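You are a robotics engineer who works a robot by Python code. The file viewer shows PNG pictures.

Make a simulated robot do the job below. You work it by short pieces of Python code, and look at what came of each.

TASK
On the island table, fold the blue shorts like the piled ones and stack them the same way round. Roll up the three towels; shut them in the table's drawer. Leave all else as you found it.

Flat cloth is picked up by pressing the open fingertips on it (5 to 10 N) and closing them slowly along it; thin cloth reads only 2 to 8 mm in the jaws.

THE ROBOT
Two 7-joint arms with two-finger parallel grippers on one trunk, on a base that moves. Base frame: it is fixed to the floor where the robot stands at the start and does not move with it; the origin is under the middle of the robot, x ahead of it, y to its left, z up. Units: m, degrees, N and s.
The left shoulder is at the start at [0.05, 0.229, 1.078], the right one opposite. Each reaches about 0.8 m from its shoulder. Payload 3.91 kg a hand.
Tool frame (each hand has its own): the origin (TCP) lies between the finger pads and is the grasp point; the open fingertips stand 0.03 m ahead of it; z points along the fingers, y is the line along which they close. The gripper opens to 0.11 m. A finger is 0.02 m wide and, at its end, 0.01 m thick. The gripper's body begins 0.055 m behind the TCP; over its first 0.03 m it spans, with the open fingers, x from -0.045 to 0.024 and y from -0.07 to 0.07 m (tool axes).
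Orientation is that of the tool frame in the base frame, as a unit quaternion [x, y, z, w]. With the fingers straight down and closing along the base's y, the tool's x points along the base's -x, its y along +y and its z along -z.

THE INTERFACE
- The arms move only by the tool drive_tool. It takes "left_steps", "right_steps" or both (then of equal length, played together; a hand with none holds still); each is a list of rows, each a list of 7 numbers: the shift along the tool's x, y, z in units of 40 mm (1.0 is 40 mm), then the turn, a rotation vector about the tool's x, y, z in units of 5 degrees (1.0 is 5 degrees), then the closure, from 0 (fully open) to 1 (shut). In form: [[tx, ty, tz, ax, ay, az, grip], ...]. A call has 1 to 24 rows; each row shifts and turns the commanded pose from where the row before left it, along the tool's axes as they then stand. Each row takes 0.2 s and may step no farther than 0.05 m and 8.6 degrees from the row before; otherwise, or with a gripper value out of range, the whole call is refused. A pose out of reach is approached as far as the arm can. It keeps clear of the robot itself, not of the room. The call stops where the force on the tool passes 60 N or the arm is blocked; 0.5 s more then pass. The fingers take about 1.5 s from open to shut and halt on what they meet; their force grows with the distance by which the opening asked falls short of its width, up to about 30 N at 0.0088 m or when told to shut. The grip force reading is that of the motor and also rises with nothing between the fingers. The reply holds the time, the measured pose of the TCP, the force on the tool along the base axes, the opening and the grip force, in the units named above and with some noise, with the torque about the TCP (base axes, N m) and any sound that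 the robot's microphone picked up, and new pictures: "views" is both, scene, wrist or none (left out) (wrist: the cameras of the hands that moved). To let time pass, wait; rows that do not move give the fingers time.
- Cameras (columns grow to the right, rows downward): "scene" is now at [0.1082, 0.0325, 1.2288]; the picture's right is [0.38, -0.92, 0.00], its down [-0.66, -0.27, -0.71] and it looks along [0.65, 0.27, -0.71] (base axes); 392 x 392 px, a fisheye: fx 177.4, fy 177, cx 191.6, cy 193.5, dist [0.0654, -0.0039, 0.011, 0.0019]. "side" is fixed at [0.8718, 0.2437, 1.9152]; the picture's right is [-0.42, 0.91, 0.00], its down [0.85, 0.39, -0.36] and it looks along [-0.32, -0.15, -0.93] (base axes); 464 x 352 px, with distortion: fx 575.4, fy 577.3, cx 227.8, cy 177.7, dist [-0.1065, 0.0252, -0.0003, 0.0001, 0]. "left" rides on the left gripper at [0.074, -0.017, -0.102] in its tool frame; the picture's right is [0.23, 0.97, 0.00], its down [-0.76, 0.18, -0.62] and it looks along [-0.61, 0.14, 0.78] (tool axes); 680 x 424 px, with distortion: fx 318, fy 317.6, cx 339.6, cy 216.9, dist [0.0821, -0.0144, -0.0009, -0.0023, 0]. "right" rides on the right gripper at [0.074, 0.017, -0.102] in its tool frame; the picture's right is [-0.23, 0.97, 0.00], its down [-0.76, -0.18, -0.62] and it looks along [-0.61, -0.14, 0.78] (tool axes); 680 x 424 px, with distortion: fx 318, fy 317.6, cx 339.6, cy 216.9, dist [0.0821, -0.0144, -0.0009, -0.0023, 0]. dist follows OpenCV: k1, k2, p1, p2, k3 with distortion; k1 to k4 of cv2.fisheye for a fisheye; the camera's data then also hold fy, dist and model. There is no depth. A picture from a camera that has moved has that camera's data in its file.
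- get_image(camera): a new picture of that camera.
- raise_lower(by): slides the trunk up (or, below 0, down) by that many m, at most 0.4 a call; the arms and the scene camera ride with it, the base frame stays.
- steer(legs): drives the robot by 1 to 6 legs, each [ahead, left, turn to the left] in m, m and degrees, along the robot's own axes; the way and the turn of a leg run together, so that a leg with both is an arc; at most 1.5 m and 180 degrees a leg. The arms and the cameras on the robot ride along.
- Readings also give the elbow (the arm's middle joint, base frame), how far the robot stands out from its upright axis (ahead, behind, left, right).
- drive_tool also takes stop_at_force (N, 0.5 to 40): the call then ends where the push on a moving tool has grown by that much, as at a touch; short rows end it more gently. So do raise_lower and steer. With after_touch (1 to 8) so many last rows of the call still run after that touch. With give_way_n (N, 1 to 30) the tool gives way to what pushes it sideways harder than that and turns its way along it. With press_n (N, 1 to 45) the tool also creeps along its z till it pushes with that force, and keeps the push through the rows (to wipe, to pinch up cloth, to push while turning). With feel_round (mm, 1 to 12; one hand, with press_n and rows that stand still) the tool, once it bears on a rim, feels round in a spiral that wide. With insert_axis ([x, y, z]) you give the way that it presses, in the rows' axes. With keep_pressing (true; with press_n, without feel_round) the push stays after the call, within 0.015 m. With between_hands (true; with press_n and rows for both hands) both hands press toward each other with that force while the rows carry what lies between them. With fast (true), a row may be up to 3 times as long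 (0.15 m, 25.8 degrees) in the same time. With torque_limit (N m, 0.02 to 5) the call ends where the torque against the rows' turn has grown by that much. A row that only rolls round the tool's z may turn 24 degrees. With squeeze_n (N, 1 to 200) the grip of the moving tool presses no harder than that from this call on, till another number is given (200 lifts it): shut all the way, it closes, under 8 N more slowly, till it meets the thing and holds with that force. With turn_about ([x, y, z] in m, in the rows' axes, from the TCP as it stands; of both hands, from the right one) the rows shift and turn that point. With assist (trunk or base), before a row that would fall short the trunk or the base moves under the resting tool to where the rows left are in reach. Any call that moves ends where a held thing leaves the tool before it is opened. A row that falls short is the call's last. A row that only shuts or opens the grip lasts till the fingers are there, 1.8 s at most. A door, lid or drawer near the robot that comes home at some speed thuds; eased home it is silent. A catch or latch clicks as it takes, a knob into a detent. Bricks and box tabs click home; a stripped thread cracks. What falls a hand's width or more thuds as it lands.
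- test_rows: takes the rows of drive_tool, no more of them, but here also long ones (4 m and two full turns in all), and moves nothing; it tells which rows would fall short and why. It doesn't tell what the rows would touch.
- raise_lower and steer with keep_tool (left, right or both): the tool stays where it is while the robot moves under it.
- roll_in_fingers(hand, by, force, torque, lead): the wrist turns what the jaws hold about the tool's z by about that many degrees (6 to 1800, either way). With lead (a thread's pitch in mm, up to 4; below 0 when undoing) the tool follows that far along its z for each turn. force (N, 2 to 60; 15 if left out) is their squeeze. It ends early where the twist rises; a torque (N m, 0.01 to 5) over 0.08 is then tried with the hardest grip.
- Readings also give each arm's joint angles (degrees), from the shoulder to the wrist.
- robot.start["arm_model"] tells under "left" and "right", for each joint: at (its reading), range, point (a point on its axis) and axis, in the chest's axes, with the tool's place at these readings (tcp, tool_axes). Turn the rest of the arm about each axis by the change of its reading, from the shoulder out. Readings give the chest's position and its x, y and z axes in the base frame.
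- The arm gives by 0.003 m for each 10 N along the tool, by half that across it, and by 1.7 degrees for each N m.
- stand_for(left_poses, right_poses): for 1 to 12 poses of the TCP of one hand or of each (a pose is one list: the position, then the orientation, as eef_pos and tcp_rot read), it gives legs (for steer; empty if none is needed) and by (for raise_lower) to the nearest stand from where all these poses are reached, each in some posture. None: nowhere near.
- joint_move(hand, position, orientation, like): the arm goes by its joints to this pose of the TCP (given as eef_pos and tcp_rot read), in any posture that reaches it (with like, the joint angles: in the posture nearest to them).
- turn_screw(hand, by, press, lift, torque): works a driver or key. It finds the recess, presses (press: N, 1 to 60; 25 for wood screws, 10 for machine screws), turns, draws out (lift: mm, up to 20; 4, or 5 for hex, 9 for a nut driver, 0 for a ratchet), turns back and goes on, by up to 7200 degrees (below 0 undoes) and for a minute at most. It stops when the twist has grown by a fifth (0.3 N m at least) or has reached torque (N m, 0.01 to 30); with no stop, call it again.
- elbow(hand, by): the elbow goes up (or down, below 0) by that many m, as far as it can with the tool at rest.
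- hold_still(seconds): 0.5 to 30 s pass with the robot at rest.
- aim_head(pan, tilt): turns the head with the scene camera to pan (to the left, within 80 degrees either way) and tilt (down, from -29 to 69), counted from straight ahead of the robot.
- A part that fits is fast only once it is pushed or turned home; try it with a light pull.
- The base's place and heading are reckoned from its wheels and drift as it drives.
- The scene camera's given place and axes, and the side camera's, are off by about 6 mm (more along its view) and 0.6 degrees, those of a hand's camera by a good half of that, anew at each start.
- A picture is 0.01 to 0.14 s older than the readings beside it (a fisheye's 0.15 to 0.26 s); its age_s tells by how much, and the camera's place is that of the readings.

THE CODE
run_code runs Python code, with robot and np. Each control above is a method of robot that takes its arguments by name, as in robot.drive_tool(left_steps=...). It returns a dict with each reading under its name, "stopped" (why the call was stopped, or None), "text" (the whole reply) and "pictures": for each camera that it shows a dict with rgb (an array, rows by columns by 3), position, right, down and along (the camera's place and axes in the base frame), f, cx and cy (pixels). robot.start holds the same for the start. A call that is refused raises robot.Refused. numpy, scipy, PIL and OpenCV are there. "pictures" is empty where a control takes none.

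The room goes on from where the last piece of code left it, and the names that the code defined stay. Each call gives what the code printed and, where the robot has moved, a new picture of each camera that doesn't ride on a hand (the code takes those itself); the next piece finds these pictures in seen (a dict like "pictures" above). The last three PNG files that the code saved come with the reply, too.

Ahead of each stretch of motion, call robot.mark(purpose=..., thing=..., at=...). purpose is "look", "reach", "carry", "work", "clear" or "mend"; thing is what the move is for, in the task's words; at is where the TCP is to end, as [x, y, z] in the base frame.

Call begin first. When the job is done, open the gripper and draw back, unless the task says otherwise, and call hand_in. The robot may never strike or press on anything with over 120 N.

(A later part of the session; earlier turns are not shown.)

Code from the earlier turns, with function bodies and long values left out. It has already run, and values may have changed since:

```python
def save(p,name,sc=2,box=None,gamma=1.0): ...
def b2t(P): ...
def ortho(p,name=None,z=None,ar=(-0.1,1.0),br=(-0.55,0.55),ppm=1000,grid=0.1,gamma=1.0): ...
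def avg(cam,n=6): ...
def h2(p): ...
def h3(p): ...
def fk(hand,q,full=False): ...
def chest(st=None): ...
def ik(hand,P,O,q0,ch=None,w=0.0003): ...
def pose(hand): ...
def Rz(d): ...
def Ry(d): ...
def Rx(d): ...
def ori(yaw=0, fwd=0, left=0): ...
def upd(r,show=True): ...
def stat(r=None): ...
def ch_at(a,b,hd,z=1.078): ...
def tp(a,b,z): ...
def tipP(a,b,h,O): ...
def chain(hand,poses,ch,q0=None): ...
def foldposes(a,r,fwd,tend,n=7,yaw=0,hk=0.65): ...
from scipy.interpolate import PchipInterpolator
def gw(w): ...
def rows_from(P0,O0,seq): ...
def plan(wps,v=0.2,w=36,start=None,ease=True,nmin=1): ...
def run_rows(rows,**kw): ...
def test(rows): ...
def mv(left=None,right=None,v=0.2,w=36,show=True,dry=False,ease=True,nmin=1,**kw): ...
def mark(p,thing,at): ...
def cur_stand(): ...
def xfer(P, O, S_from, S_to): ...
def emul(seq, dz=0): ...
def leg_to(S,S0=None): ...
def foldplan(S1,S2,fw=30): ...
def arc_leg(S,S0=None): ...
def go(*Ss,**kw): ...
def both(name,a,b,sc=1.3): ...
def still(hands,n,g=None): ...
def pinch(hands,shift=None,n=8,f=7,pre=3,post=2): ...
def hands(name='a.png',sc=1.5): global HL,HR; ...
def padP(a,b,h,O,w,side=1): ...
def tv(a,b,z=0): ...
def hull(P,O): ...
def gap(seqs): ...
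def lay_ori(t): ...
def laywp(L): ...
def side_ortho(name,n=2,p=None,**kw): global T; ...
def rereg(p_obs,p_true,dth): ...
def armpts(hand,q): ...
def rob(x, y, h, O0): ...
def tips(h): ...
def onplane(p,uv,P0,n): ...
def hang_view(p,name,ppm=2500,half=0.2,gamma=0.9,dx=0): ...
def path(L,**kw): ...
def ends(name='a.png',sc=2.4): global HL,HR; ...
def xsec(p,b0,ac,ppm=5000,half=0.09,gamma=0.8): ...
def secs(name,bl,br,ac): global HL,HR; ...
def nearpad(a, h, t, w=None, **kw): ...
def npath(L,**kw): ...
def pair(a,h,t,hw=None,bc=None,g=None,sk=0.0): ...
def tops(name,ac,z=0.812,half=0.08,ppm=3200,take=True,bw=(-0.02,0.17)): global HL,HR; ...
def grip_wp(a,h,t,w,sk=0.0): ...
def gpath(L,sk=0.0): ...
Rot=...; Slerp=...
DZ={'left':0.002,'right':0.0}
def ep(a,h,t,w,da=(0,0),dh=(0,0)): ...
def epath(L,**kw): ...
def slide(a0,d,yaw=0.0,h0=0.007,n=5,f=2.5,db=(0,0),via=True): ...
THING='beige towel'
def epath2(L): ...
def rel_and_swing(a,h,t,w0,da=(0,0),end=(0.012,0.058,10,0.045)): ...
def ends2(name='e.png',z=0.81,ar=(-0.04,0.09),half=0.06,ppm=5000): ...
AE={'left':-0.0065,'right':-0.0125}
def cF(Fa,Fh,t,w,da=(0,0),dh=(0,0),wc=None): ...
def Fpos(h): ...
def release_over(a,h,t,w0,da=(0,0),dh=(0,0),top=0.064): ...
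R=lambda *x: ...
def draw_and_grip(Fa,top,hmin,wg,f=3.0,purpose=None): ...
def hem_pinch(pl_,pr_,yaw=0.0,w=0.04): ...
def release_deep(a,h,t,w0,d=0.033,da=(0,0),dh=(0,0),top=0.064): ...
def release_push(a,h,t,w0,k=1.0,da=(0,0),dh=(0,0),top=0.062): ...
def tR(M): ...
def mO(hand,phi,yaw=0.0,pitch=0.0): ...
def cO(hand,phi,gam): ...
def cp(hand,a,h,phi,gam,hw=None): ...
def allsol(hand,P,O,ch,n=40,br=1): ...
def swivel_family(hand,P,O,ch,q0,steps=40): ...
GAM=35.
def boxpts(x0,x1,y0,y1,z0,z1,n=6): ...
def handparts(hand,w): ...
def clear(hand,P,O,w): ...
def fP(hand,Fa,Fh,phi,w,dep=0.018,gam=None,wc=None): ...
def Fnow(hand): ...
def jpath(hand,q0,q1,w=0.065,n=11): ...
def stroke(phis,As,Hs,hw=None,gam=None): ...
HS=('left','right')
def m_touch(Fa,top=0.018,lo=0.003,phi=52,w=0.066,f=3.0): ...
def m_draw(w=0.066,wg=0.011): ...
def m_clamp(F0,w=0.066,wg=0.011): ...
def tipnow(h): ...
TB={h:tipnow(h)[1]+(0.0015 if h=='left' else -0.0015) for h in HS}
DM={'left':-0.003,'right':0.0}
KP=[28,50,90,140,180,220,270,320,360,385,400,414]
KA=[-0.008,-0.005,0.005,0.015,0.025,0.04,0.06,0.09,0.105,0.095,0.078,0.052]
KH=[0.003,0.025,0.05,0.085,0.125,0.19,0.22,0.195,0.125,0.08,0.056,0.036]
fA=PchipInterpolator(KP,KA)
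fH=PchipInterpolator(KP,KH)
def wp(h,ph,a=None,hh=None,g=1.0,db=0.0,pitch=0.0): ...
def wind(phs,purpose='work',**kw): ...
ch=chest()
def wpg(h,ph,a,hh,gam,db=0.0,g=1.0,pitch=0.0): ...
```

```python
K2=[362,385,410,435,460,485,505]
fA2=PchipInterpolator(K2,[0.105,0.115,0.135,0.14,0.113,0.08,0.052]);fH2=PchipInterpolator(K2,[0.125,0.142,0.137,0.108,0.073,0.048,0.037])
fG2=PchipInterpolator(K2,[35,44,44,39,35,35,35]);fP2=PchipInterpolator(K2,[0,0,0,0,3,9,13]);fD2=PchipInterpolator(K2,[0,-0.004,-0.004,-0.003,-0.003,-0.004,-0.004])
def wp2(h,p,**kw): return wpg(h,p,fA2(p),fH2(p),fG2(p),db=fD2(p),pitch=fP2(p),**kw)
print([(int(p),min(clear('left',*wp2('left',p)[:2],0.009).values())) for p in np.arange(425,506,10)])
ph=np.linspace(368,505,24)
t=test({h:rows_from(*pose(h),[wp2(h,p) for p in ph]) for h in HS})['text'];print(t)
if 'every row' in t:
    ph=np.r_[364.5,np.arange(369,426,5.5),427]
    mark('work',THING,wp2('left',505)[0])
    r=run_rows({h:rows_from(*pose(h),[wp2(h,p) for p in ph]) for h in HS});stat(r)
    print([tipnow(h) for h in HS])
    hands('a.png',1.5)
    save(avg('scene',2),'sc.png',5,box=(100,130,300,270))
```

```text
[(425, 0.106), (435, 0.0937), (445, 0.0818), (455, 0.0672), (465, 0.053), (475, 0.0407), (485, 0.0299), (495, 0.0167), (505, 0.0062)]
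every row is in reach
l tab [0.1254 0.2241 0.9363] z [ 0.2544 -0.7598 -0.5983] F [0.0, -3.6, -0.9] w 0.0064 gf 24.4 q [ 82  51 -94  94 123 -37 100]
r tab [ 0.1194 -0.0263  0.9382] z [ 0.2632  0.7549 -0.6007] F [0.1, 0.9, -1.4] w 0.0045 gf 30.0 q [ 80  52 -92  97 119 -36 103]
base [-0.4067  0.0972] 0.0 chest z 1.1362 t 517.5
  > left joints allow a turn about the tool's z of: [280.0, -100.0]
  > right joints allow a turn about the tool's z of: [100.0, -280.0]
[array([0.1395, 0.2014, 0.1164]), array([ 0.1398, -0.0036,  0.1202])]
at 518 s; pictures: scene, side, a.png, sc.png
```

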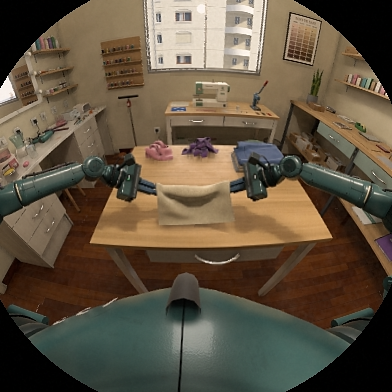

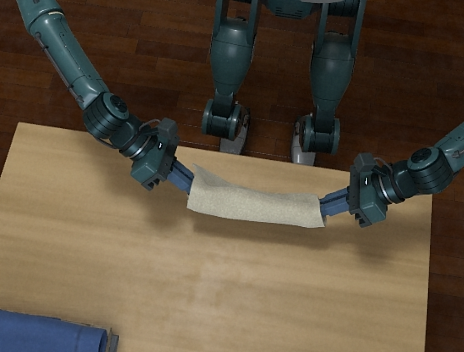

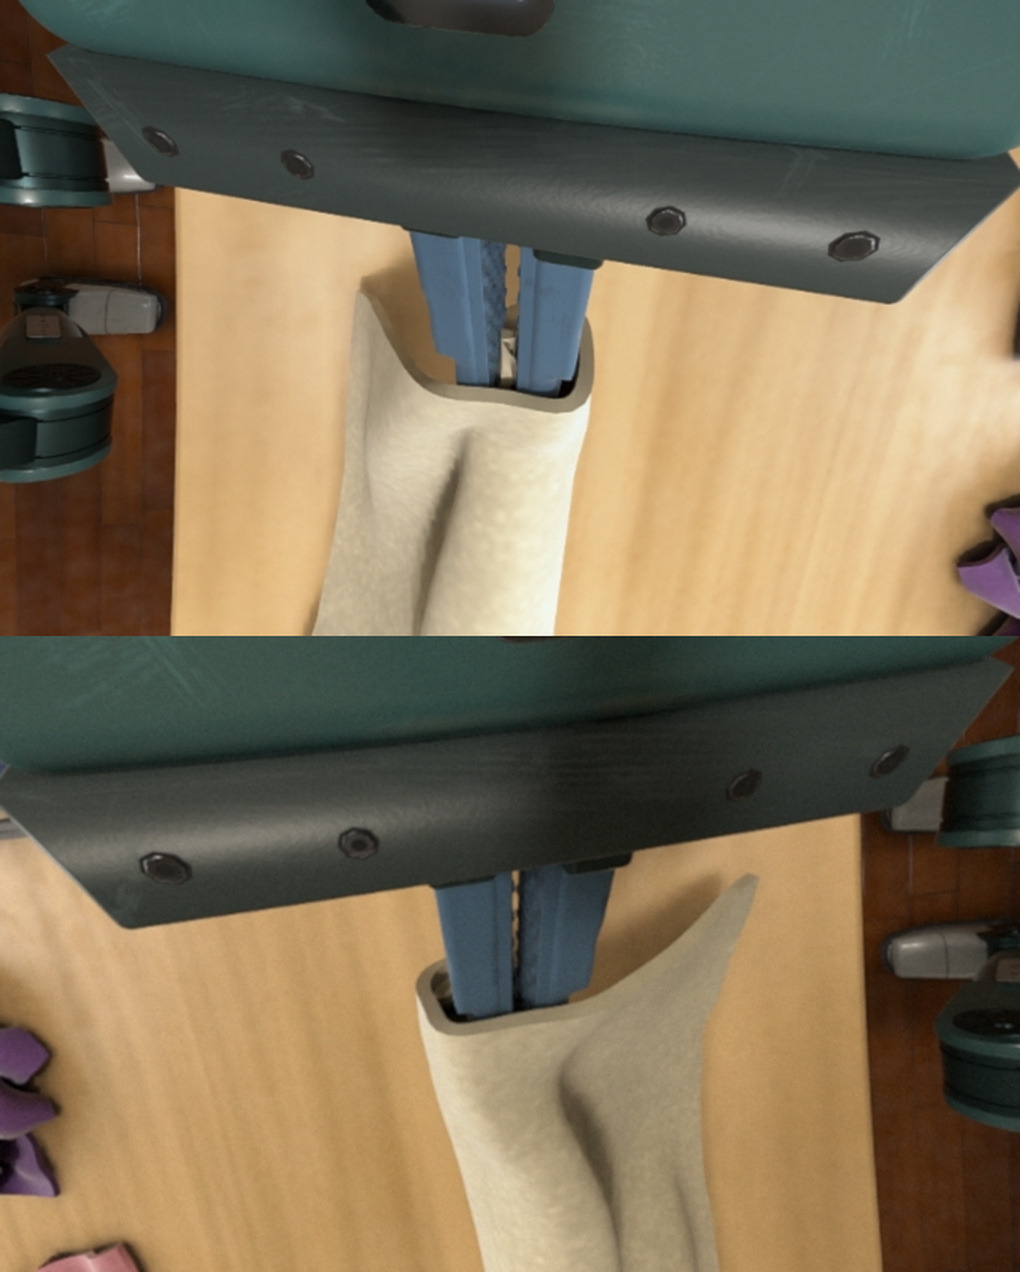

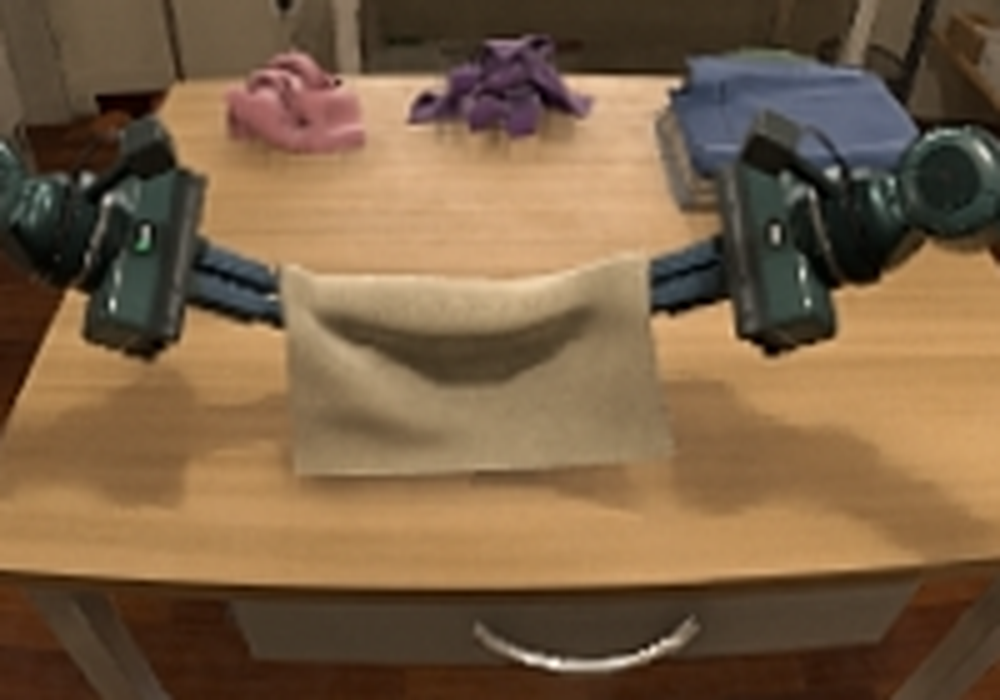

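```python
K2=[427,440,452,465,480,493,506]
fA2=PchipInterpolator(K2,[0.14,0.165,0.172,0.14,0.102,0.077,0.06]);fH2=PchipInterpolator(K2,[0.12,0.133,0.122,0.096,0.066,0.047,0.039])
fG2=PchipInterpolator(K2,[41,36,35,35,35,35,35]);fP2=PchipInterpolator(K2,[0,0,0,1,5,9,13]);fD2=PchipInterpolator(K2,[-0.0033,-0.001,-0.001,-0.001,-0.002,-0.003,-0.003])
print([(int(p),min(clear('left',*wp2('left',p)[:2],0.009).values())) for p in np.arange(466,507,8)])
ph=np.r_[429,np.arange(433,492,4.2),493]
t=test({h:rows_from(*pose(h),[wp2(h,p) for p in np.r_[ph,500,506]]) for h in HS})['text'];print(t)
if 'every row' in t:
    mark('work',THING,wp2('left',506)[0])
    r=run_rows({h:rows_from(*pose(h),[wp2(h,p) for p in ph]) for h in HS});stat(r)
    print([tipnow(h) for h in HS])
    hands('a.png',1.5)
    save(avg('scene',2),'sc.png',5,box=(100,130,300,270))
    save(avg('side',3),'s.png',4,box=(120,100,400,270))
```

```text
[(466, 0.0792), (474, 0.0613), (482, 0.042), (490, 0.0251), (498, 0.0141), (506, 0.0074)]
every row is in reach
l tab [0.0824 0.2246 0.8627] z [-0.3912 -0.7407 -0.5462] F [-0.7, -2.8, -0.6] w 0.0061 gf 23.8 q [ 73  34 -93  62 142 -80 130]
r tab [ 0.0752 -0.0254  0.8628] z [-0.3936  0.7464 -0.5366] F [1.6, -1.5, -0.8] w 0.0042 gf 30.2 q [ 73  36 -94  65 143 -78 129]
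base [-0.4067  0.0972] 0.0 chest z 1.1383 t 522.7
  > left joints allow a turn about the tool's z of: [310.0, -50.0]
  > right joints allow a turn about the tool's z of: [50.0, -310.0]
[array([0.0772, 0.2024, 0.0443]), array([ 0.0759, -0.003 ,  0.0467])]
at 523 s; pictures: scene, side, a.png, sc.png, s.png
```

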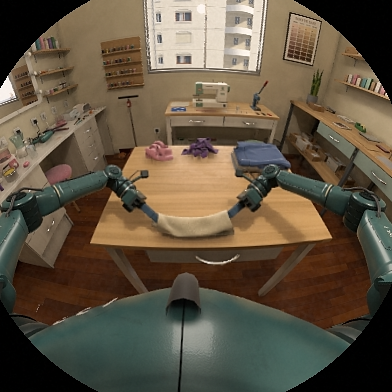

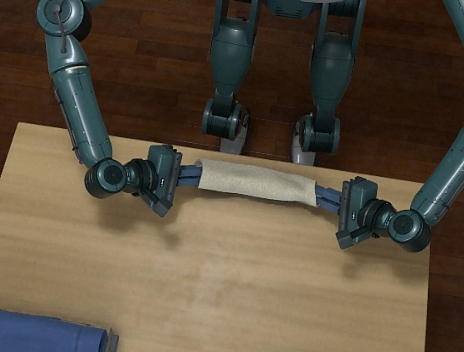

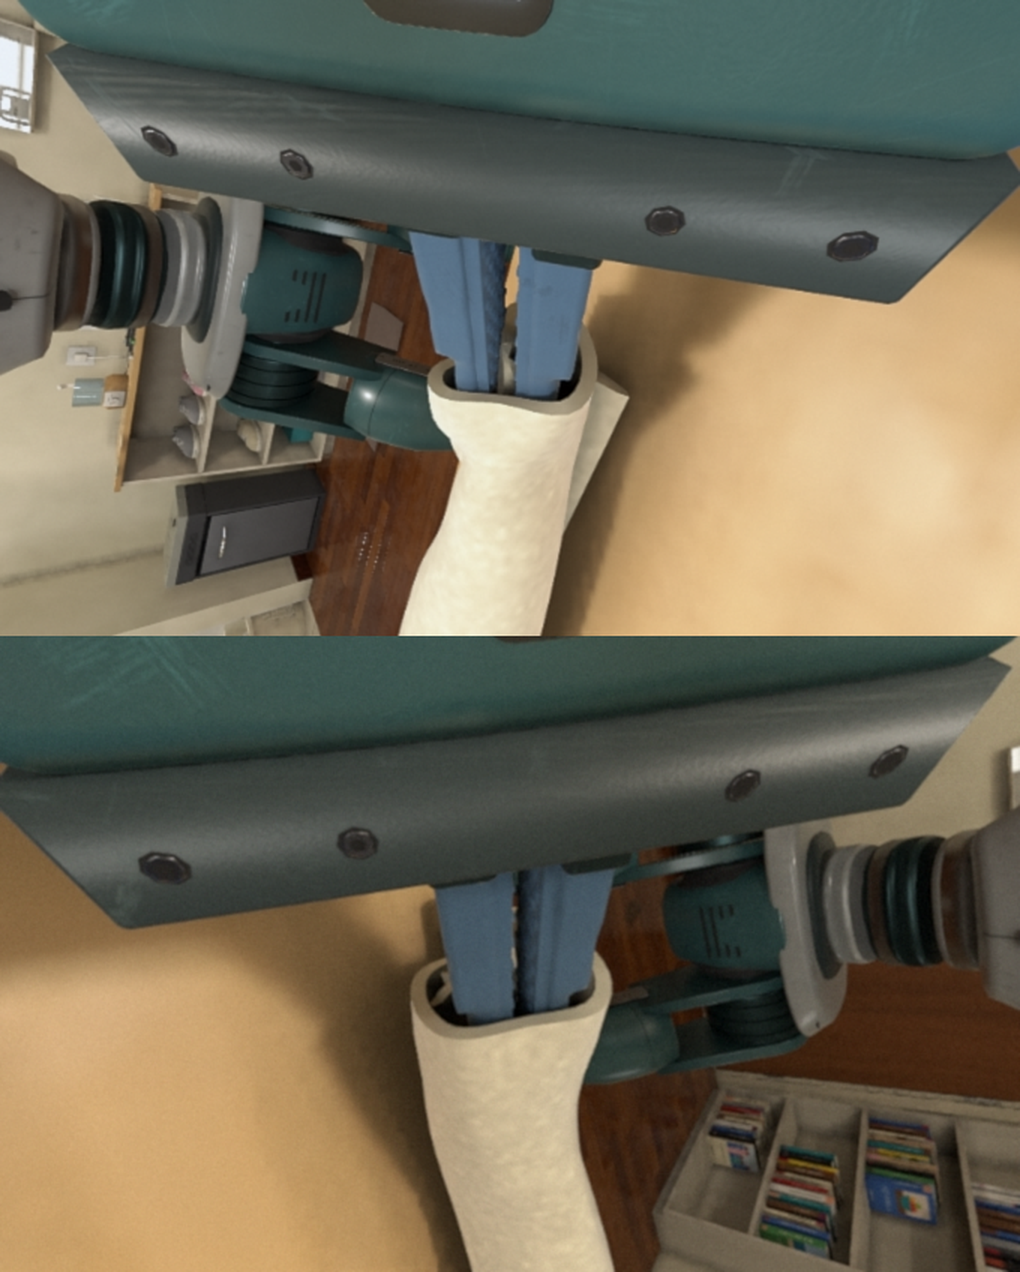

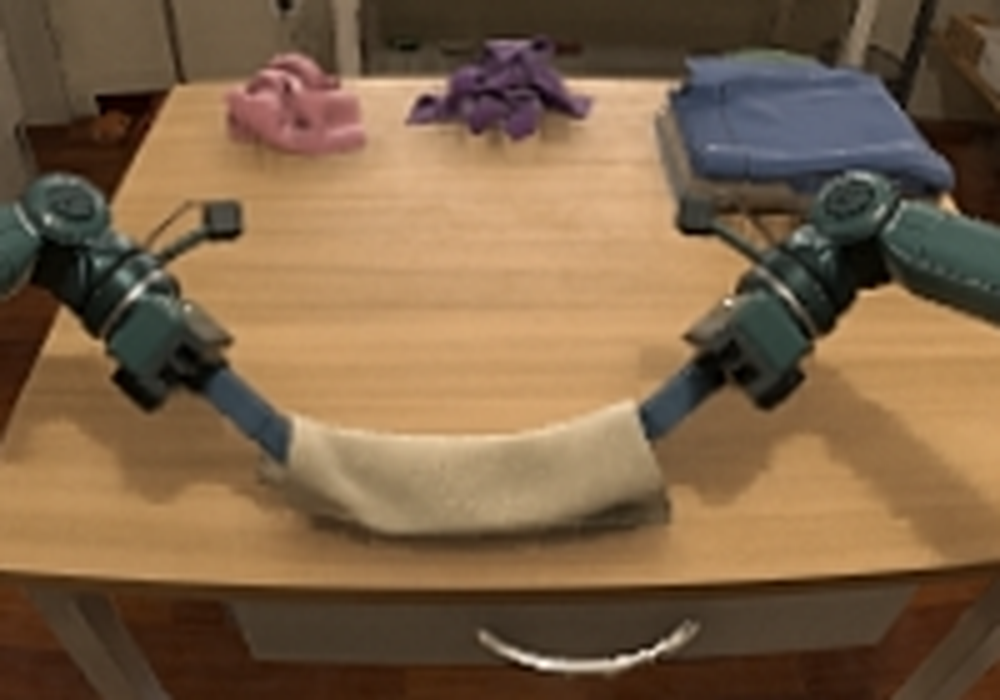

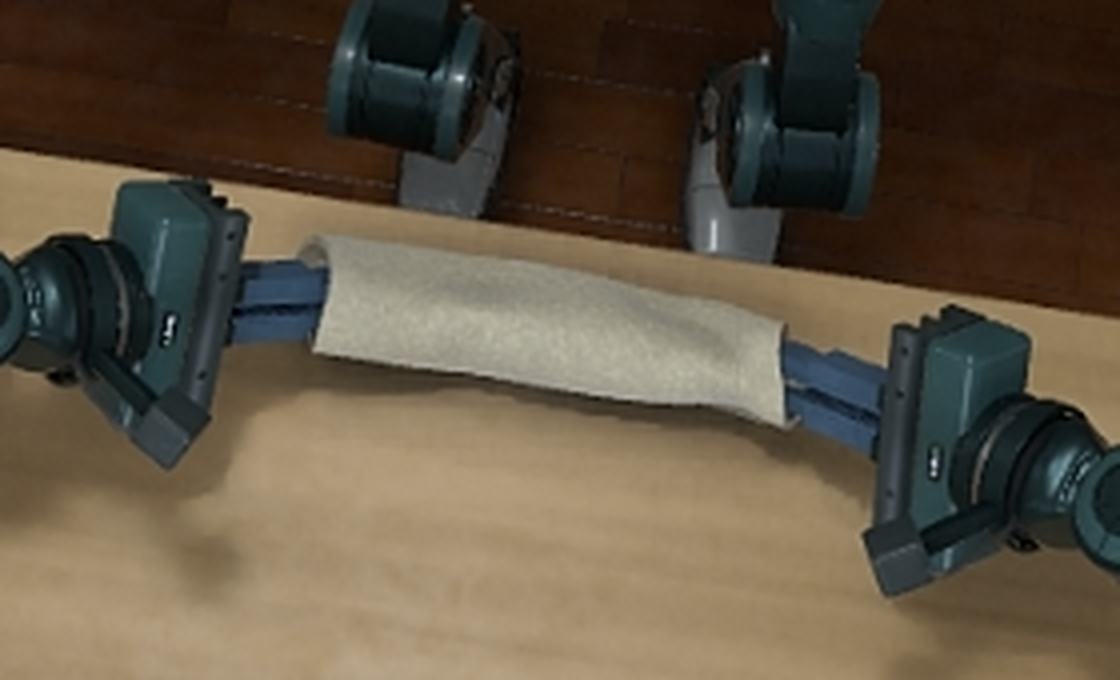

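```python
def lay_release(a,phi=494,pit=9,h=0.035,db=-0.002,wo=0.012):
    W={hd:[wpg(hd,phi,a,h,35,db=db,pitch=pit)] for hd in HS}
    print(clear('left',*W['left'][0][:2],0.012))
    mv(**W,v=0.04,show=False)
    mark('clear',THING,wpg('left',phi,a,h+0.01,35,db=0.06,pitch=pit)[0])
    run_rows(still(HS,1,gw(wo)))
    W={hd:[wpg(hd,phi,a,h,35,db=db+0.012,pitch=pit,g=gw(wo)),wpg(hd,phi,a+0.002,h+0.001,35,db=db+0.034,pitch=pit,g=gw(wo)),wpg(hd,phi-4,a+0.004,h+0.008,35,db=0.06,pitch=pit,g=gw(wo))] for hd in HS}
    mv(**W,v=0.05)
lay_release(0.068)
hands('a.png',1.5)
save(avg('scene',2),'sc.png',5,box=(100,130,300,270))
side_ortho('so.png',3,ar=(-0.04,0.2),br=(-0.12,0.32),ppm=2500,grid=0.02)
```

```text
{'up': 0.0161, 'low': 0.0312, 'body': 0.0074, 'back': 0.0381, 'cam': 0.0881}
l tab [0.0769 0.2874 0.8582] z [-0.3725 -0.7381 -0.5625] F [-1.3, -2.6, -0.6] w 0.0122 gf 0.3 q [ 72  41 -91  62 140 -84 123]
r tab [ 0.0706 -0.0886  0.8599] z [-0.3638  0.7405 -0.565 ] F [1.4, -2.1, -0.6] w 0.0122 gf 0.0 q [ 72  43 -92  66 140 -81 123]
base [-0.4067  0.0972] 0.0 chest z 1.1383 t 530.9
  > left joints allow a turn about the tool's z of: [300.0, -60.0]
  > right joints allow a turn about the tool's z of: [60.0, -300.0]
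  err left 0.9 mm 0.3 deg
  err right 0.3 mm 0.4 deg
at 531 s; pictures: scene, side, a.png, sc.png, so.png
```

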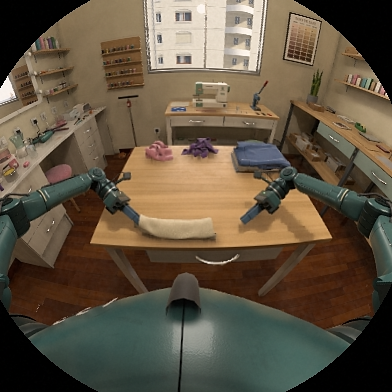

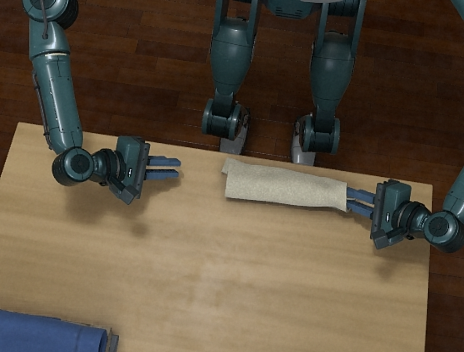

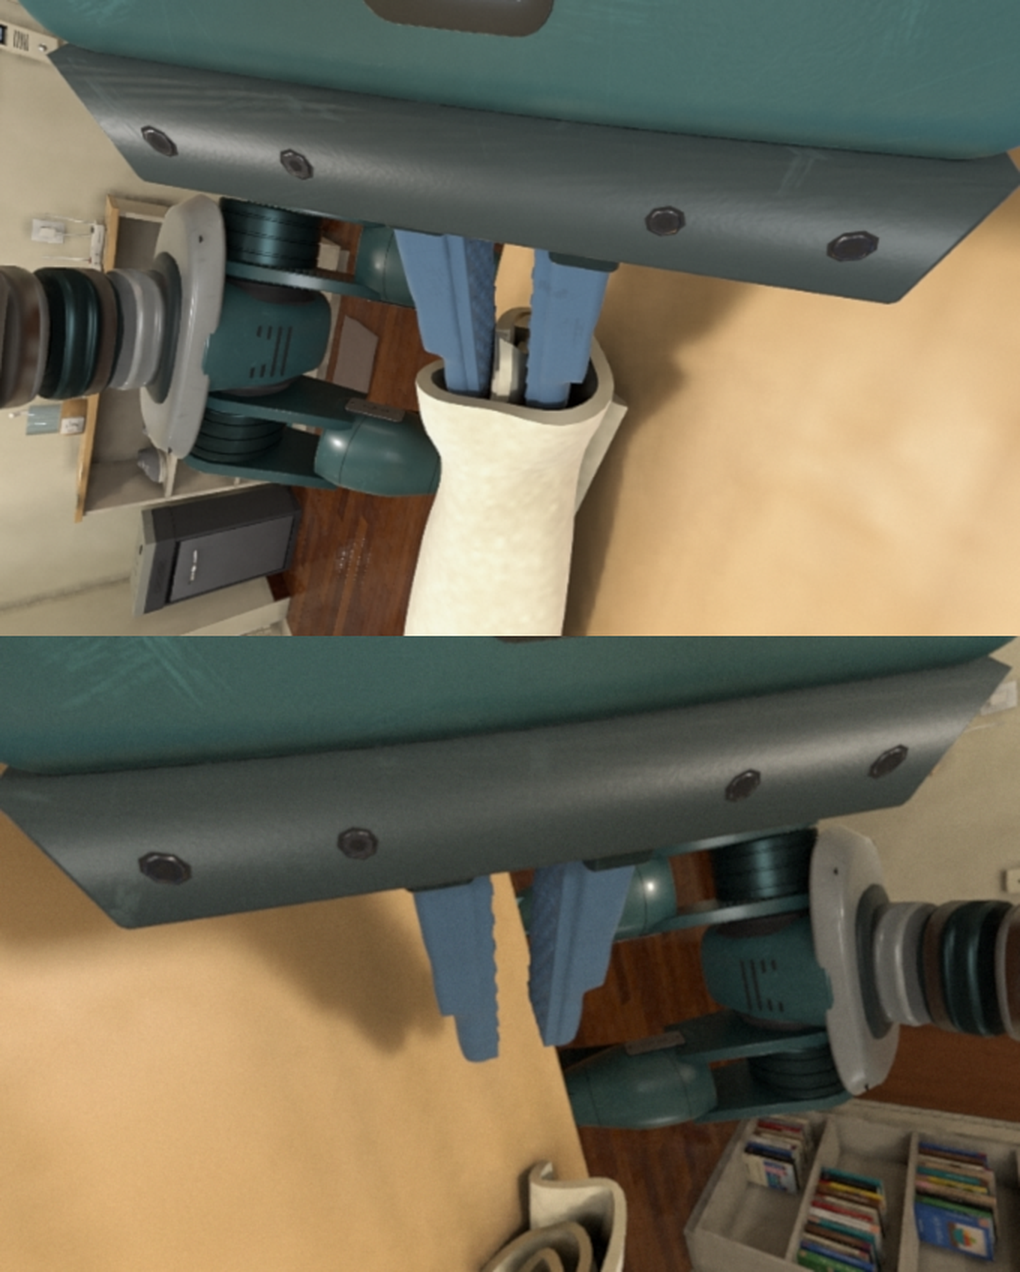

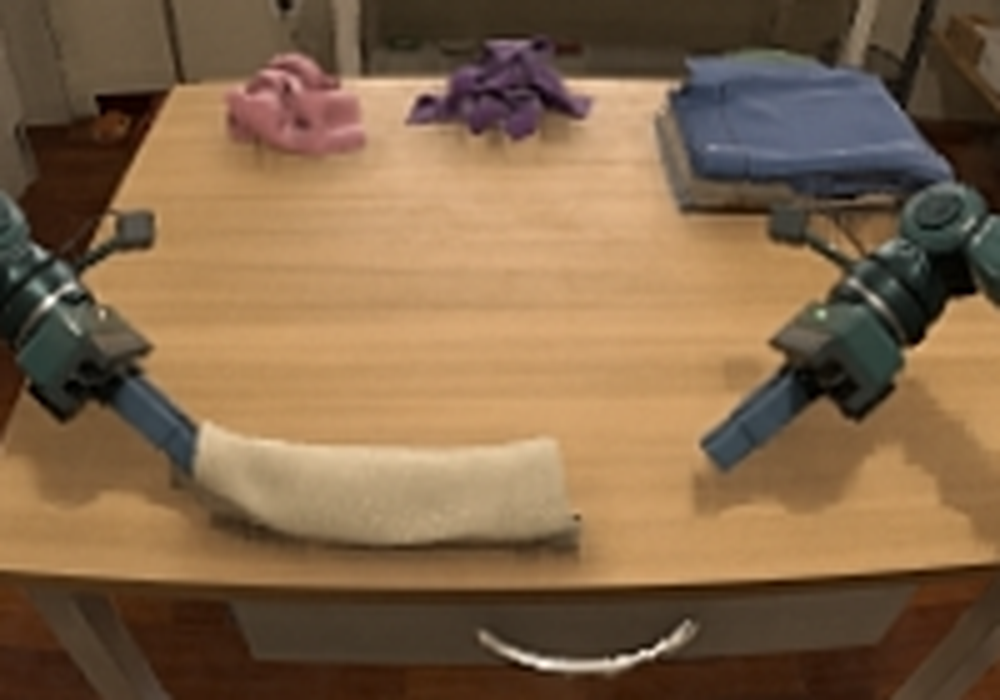

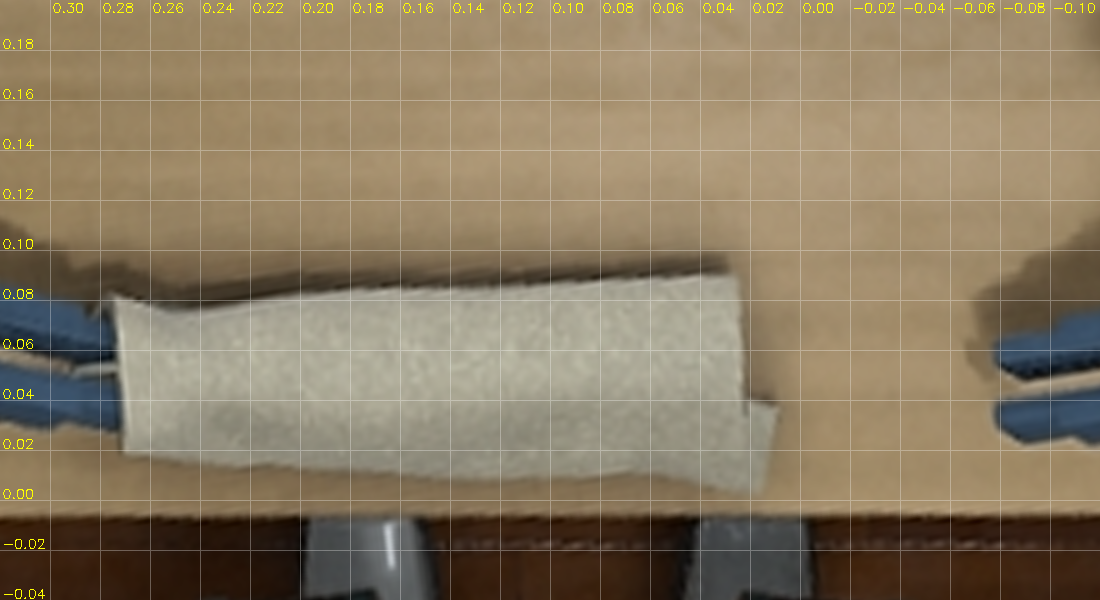

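```python
OR=ori(90,0,0)
P0,O0=pose('right')
Om=Slerp([0,1],Rot.from_matrix([O0,OR]))(0.5).as_matrix()
W=[(tipP(AE['right']+0.065,-0.03,0.075,Om),Om,gw(0.05)),(tipP(AE['right']+0.06,0.035,0.07,OR),OR,gw(0.10))]
print(np.degrees(Rot.from_matrix(O0.T@OR).magnitude()))
r=mv(right=W,dry=True,w=42)
if 'every row' in r['text']:
    mark('reach',THING,W[-1][0])
    mv(right=W,w=42,v=0.12)
    hands('a.png',1.5)
    p=avg('right',3); ortho(p,'e.png',z=0.815,ar=(-0.03,0.13),br=(-0.02,0.2),ppm=4500,grid=0.01)
```

```text
159.10486040241082
20 rows: right hand would fall short: row 8, 9, 10, 11, 12, 13, 14, 15, 16, 17, 18, 19, 20 (row 8: joint 3, 5, 7 at its end (1 is at the shoulder); short by 0.004 m and 4.0 degrees; another posture of the arm reaches the last pose; with assist the robot looks for a place from which the rows are in reach)
at 531 s; pictures: scene, side
```

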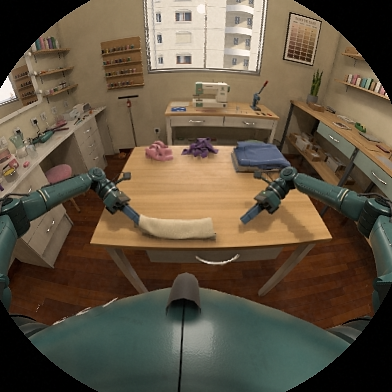

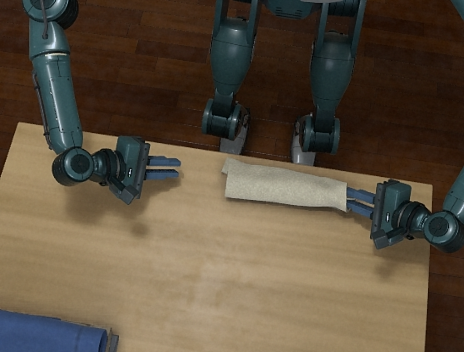

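```python
Om=ori(-10,-8,22)
print([np.degrees(Rot.from_matrix(A.T@B).magnitude()) for A,B in ((O0,Om),(Om,OR))])
W=[(tipP(AE['right']+0.06,-0.02,0.078,Om),Om,gw(0.05)),(tipP(AE['right']+0.06,0.035,0.07,OR),OR,gw(0.10))]
r=mv(right=W,dry=True,w=42)
if 'every row' in r['text']:
    mark('reach',THING,W[-1][0])
    mv(right=W,w=42,v=0.12)
    hands('a.png',1.5)
    p=avg('right',3); ortho(p,'e.png',z=0.815,ar=(-0.03,0.13),br=(-0.02,0.2),ppm=4500,grid=0.01)
```

```text
[np.float64(109.69125015489392), np.float64(100.47049576386193)]
27 rows: every row is in reach
l tab [0.0769 0.287  0.8582] z [-0.3733 -0.7369 -0.5636] F [-0.9, -2.3, -0.8] w 0.0122 gf 0.0 q [ 71  41 -91  62 140 -84 123]
r tab [0.047  0.0352 0.8996] z [-0.0028  0.0004 -1.    ] F [-0.1, -0.7, -0.5] w 0.1011 gf 0.0 q [ 87  24 -95  96  87 -84 -19]
base [-0.4067  0.0972] 0.0 chest z 1.14 t 537.2
  > right joints allow a turn about the tool's z of: [190.0, -150.0]
  err right 0.7 mm 0.2 deg
at 537 s; pictures: scene, side, a.png, e.png
```

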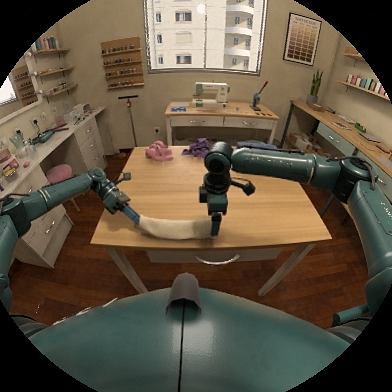

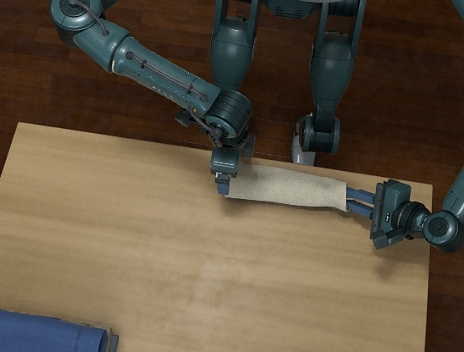

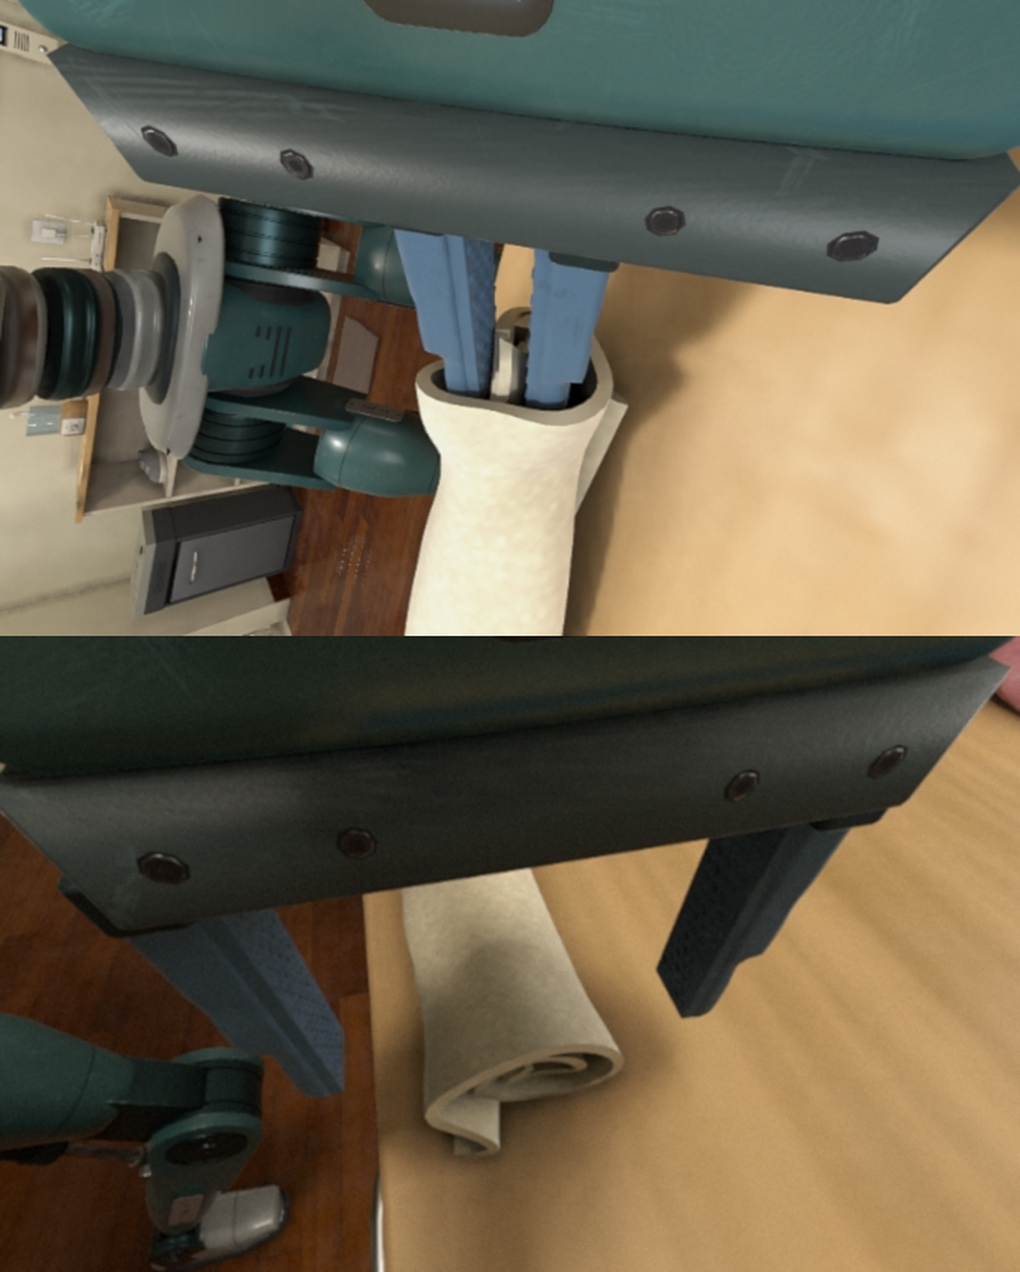

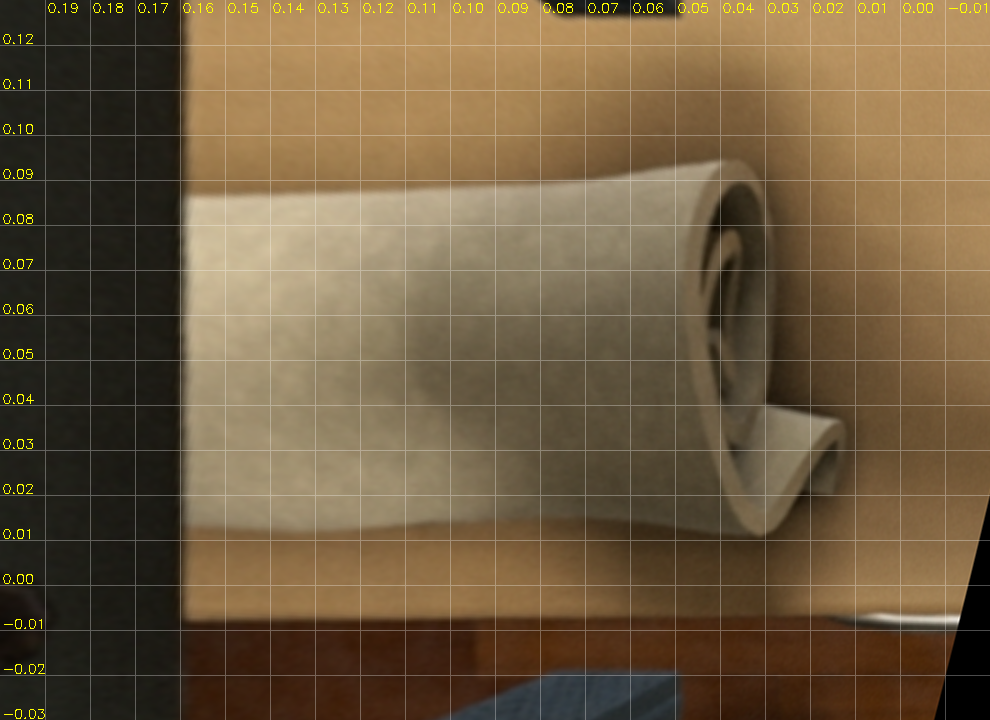

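```python
W=[(tipP(0.050,0.13,0.058,OR),OR,gw(0.10)),(tipP(0.050,0.148,0.03,OR),OR,gw(0.096)),(tipP(0.050,0.148,0.002,OR),OR,gw(0.092))]
mark('reach',THING,W[-1][0])
mv(right=W,v=0.12,show=False)
rows={'right':[[0,0,0,0,0,0,gw(w)] for w in (0.075,0.06,0.045,0.033)]+[[0,0,0,0,0,0,1.0]]}
r=run_rows(rows,squeeze_n=8);stat(r)
hands('a.png',1.5)
side_ortho('so.png',3,ar=(-0.04,0.2),br=(-0.08,0.36),ppm=2500,grid=0.02)
save(avg('scene',2),'sc.png',5,box=(100,130,300,270))
```

```text
l tab [0.0769 0.2871 0.8583] z [-0.3725 -0.7381 -0.5625] F [-0.9, -2.2, -0.7] w 0.0122 gf 0.2 q [ 72  41 -91  62 140 -84 123]
r tab [0.0505 0.1476 0.8323] z [ 0.0024 -0.0032 -1.    ] F [-0.2, -0.2, -0.2] w 0.0262 gf 6.0 q [ 80   3 -98  76  82 -79 -16]
base [-0.4067  0.0972] 0.0 chest z 1.1384 t 549.4
  > left_mean force: [-1.09, -2.09, -0.64]
  > right_mean force: [-0.1, -0.19, -0.36]
  > right joints allow a turn about the tool's z of: [190.0, -150.0]
at 549 s; pictures: scene, side, a.png, so.png, sc.png
```

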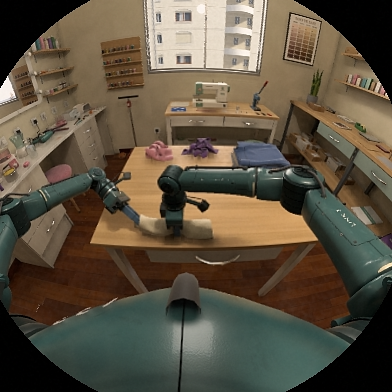

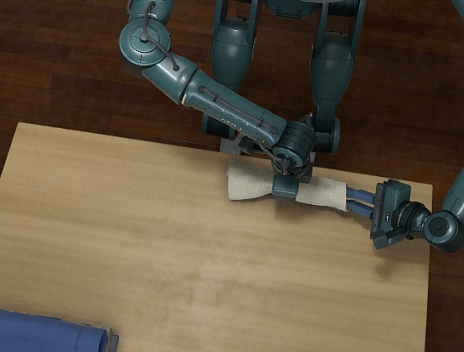

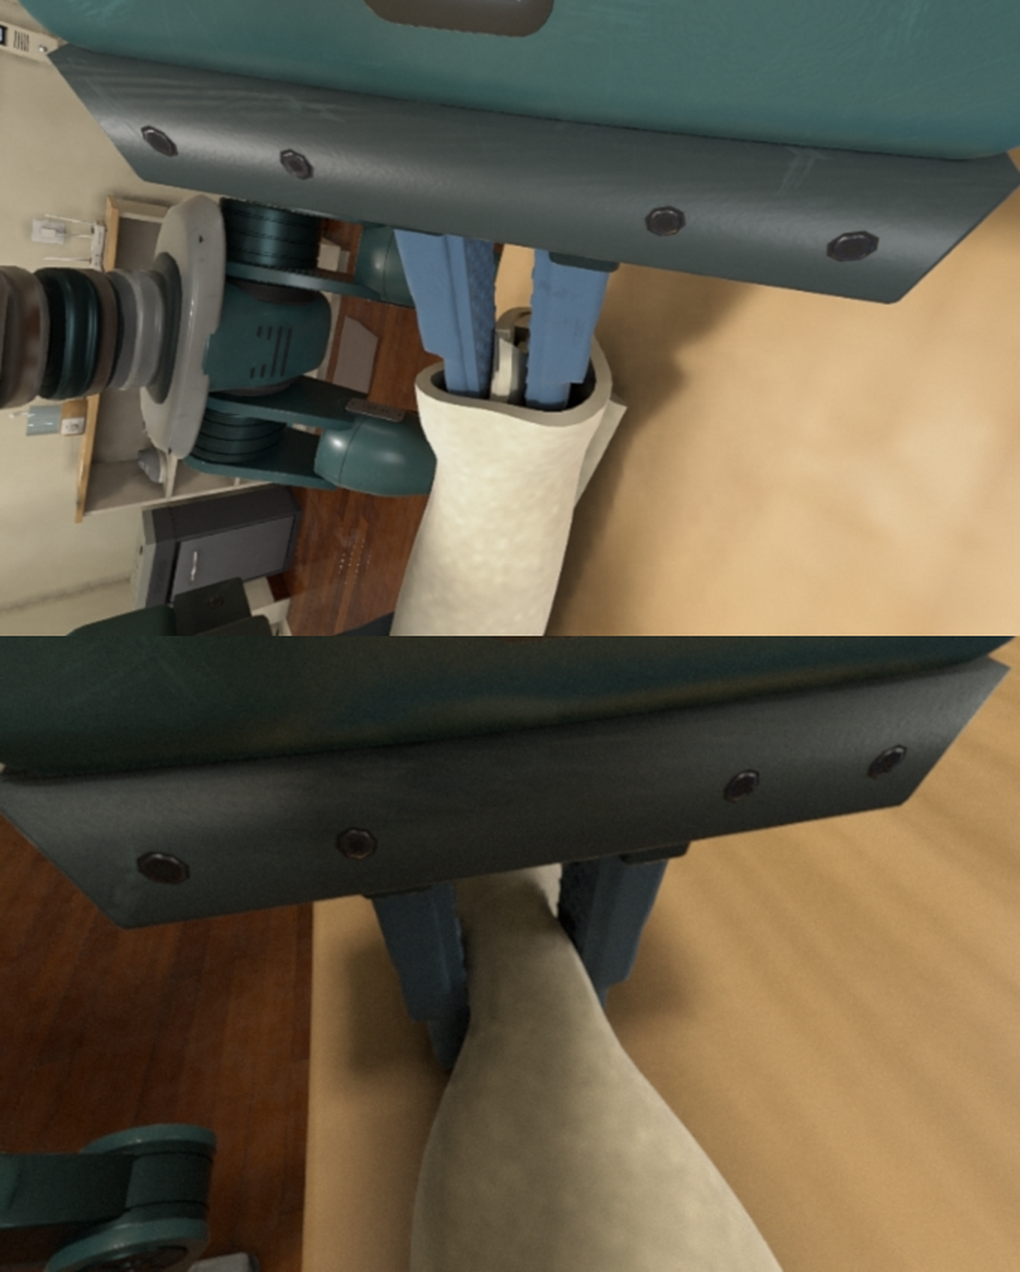

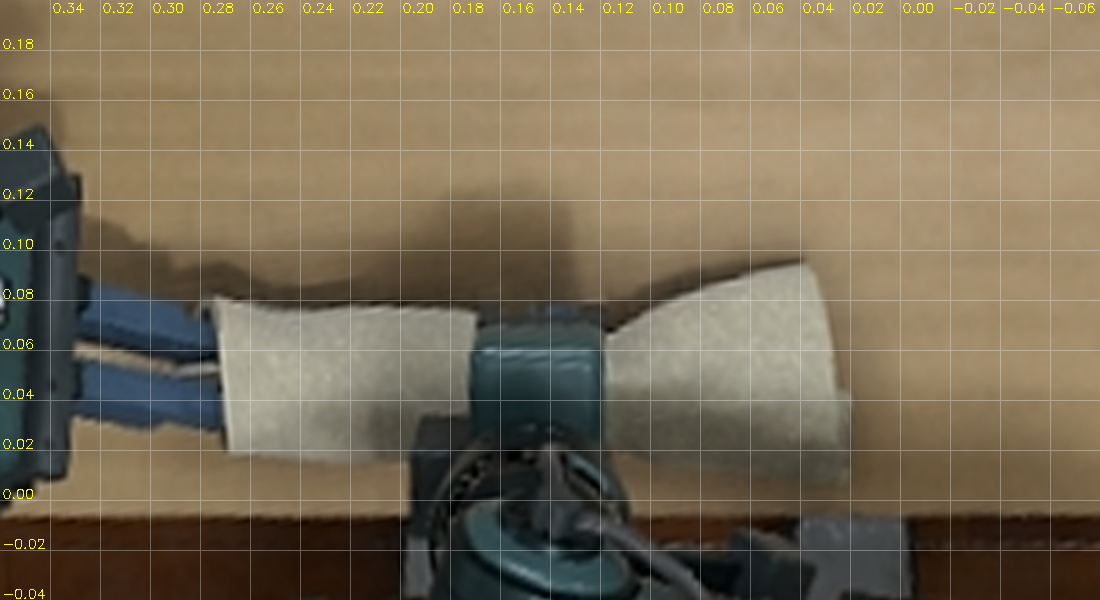

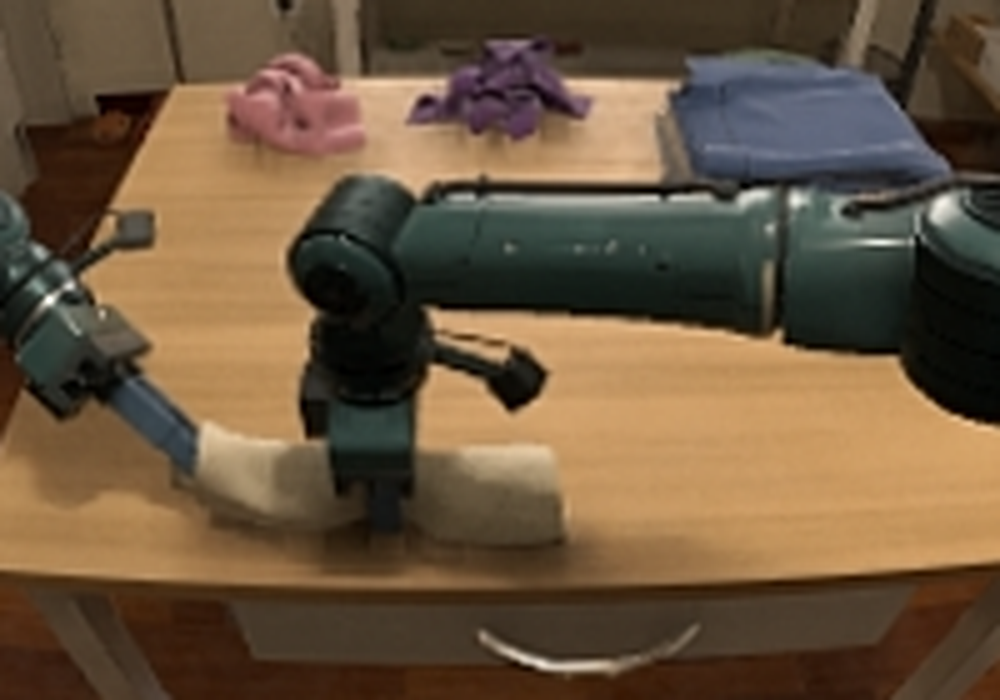

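```python
P0,O0=pose('left')
OL=ori(-90,0,0); OmL=ori(10,-8,-22)
W1=[(P0+tv(0.003,0.02,0.003),O0,gw(0.012)),(P0+tv(0.008,0.048,0.012),O0,gw(0.012))]
mark('clear',THING,W1[-1][0])
mv(left=W1,v=0.06,show=False)
hands('a.png',1.5)
side_ortho('so.png',3,ar=(-0.04,0.2),br=(-0.08,0.36),ppm=2500,grid=0.02)
save(avg('scene',2),'sc.png',5,box=(100,130,300,270))
stat()
```

```text
l tab [0.085  0.3354 0.8706] z [-0.3725 -0.7381 -0.5625] F [-0.9, -2.4, -0.7] w 0.0122 gf 0.1 q [ 72  43 -90  56 139 -91 119]
r tab [0.0505 0.1476 0.8323] z [ 0.0024 -0.0032 -1.    ] F [-0.2, -0.1, -0.2] w 0.0262 gf 5.7 q [ 80   3 -98  76  82 -79 -16]
base [-0.4067  0.0972] 0.0 chest z 1.1384 t 551.0
at 551 s; pictures: scene, side, a.png, so.png, sc.png
```

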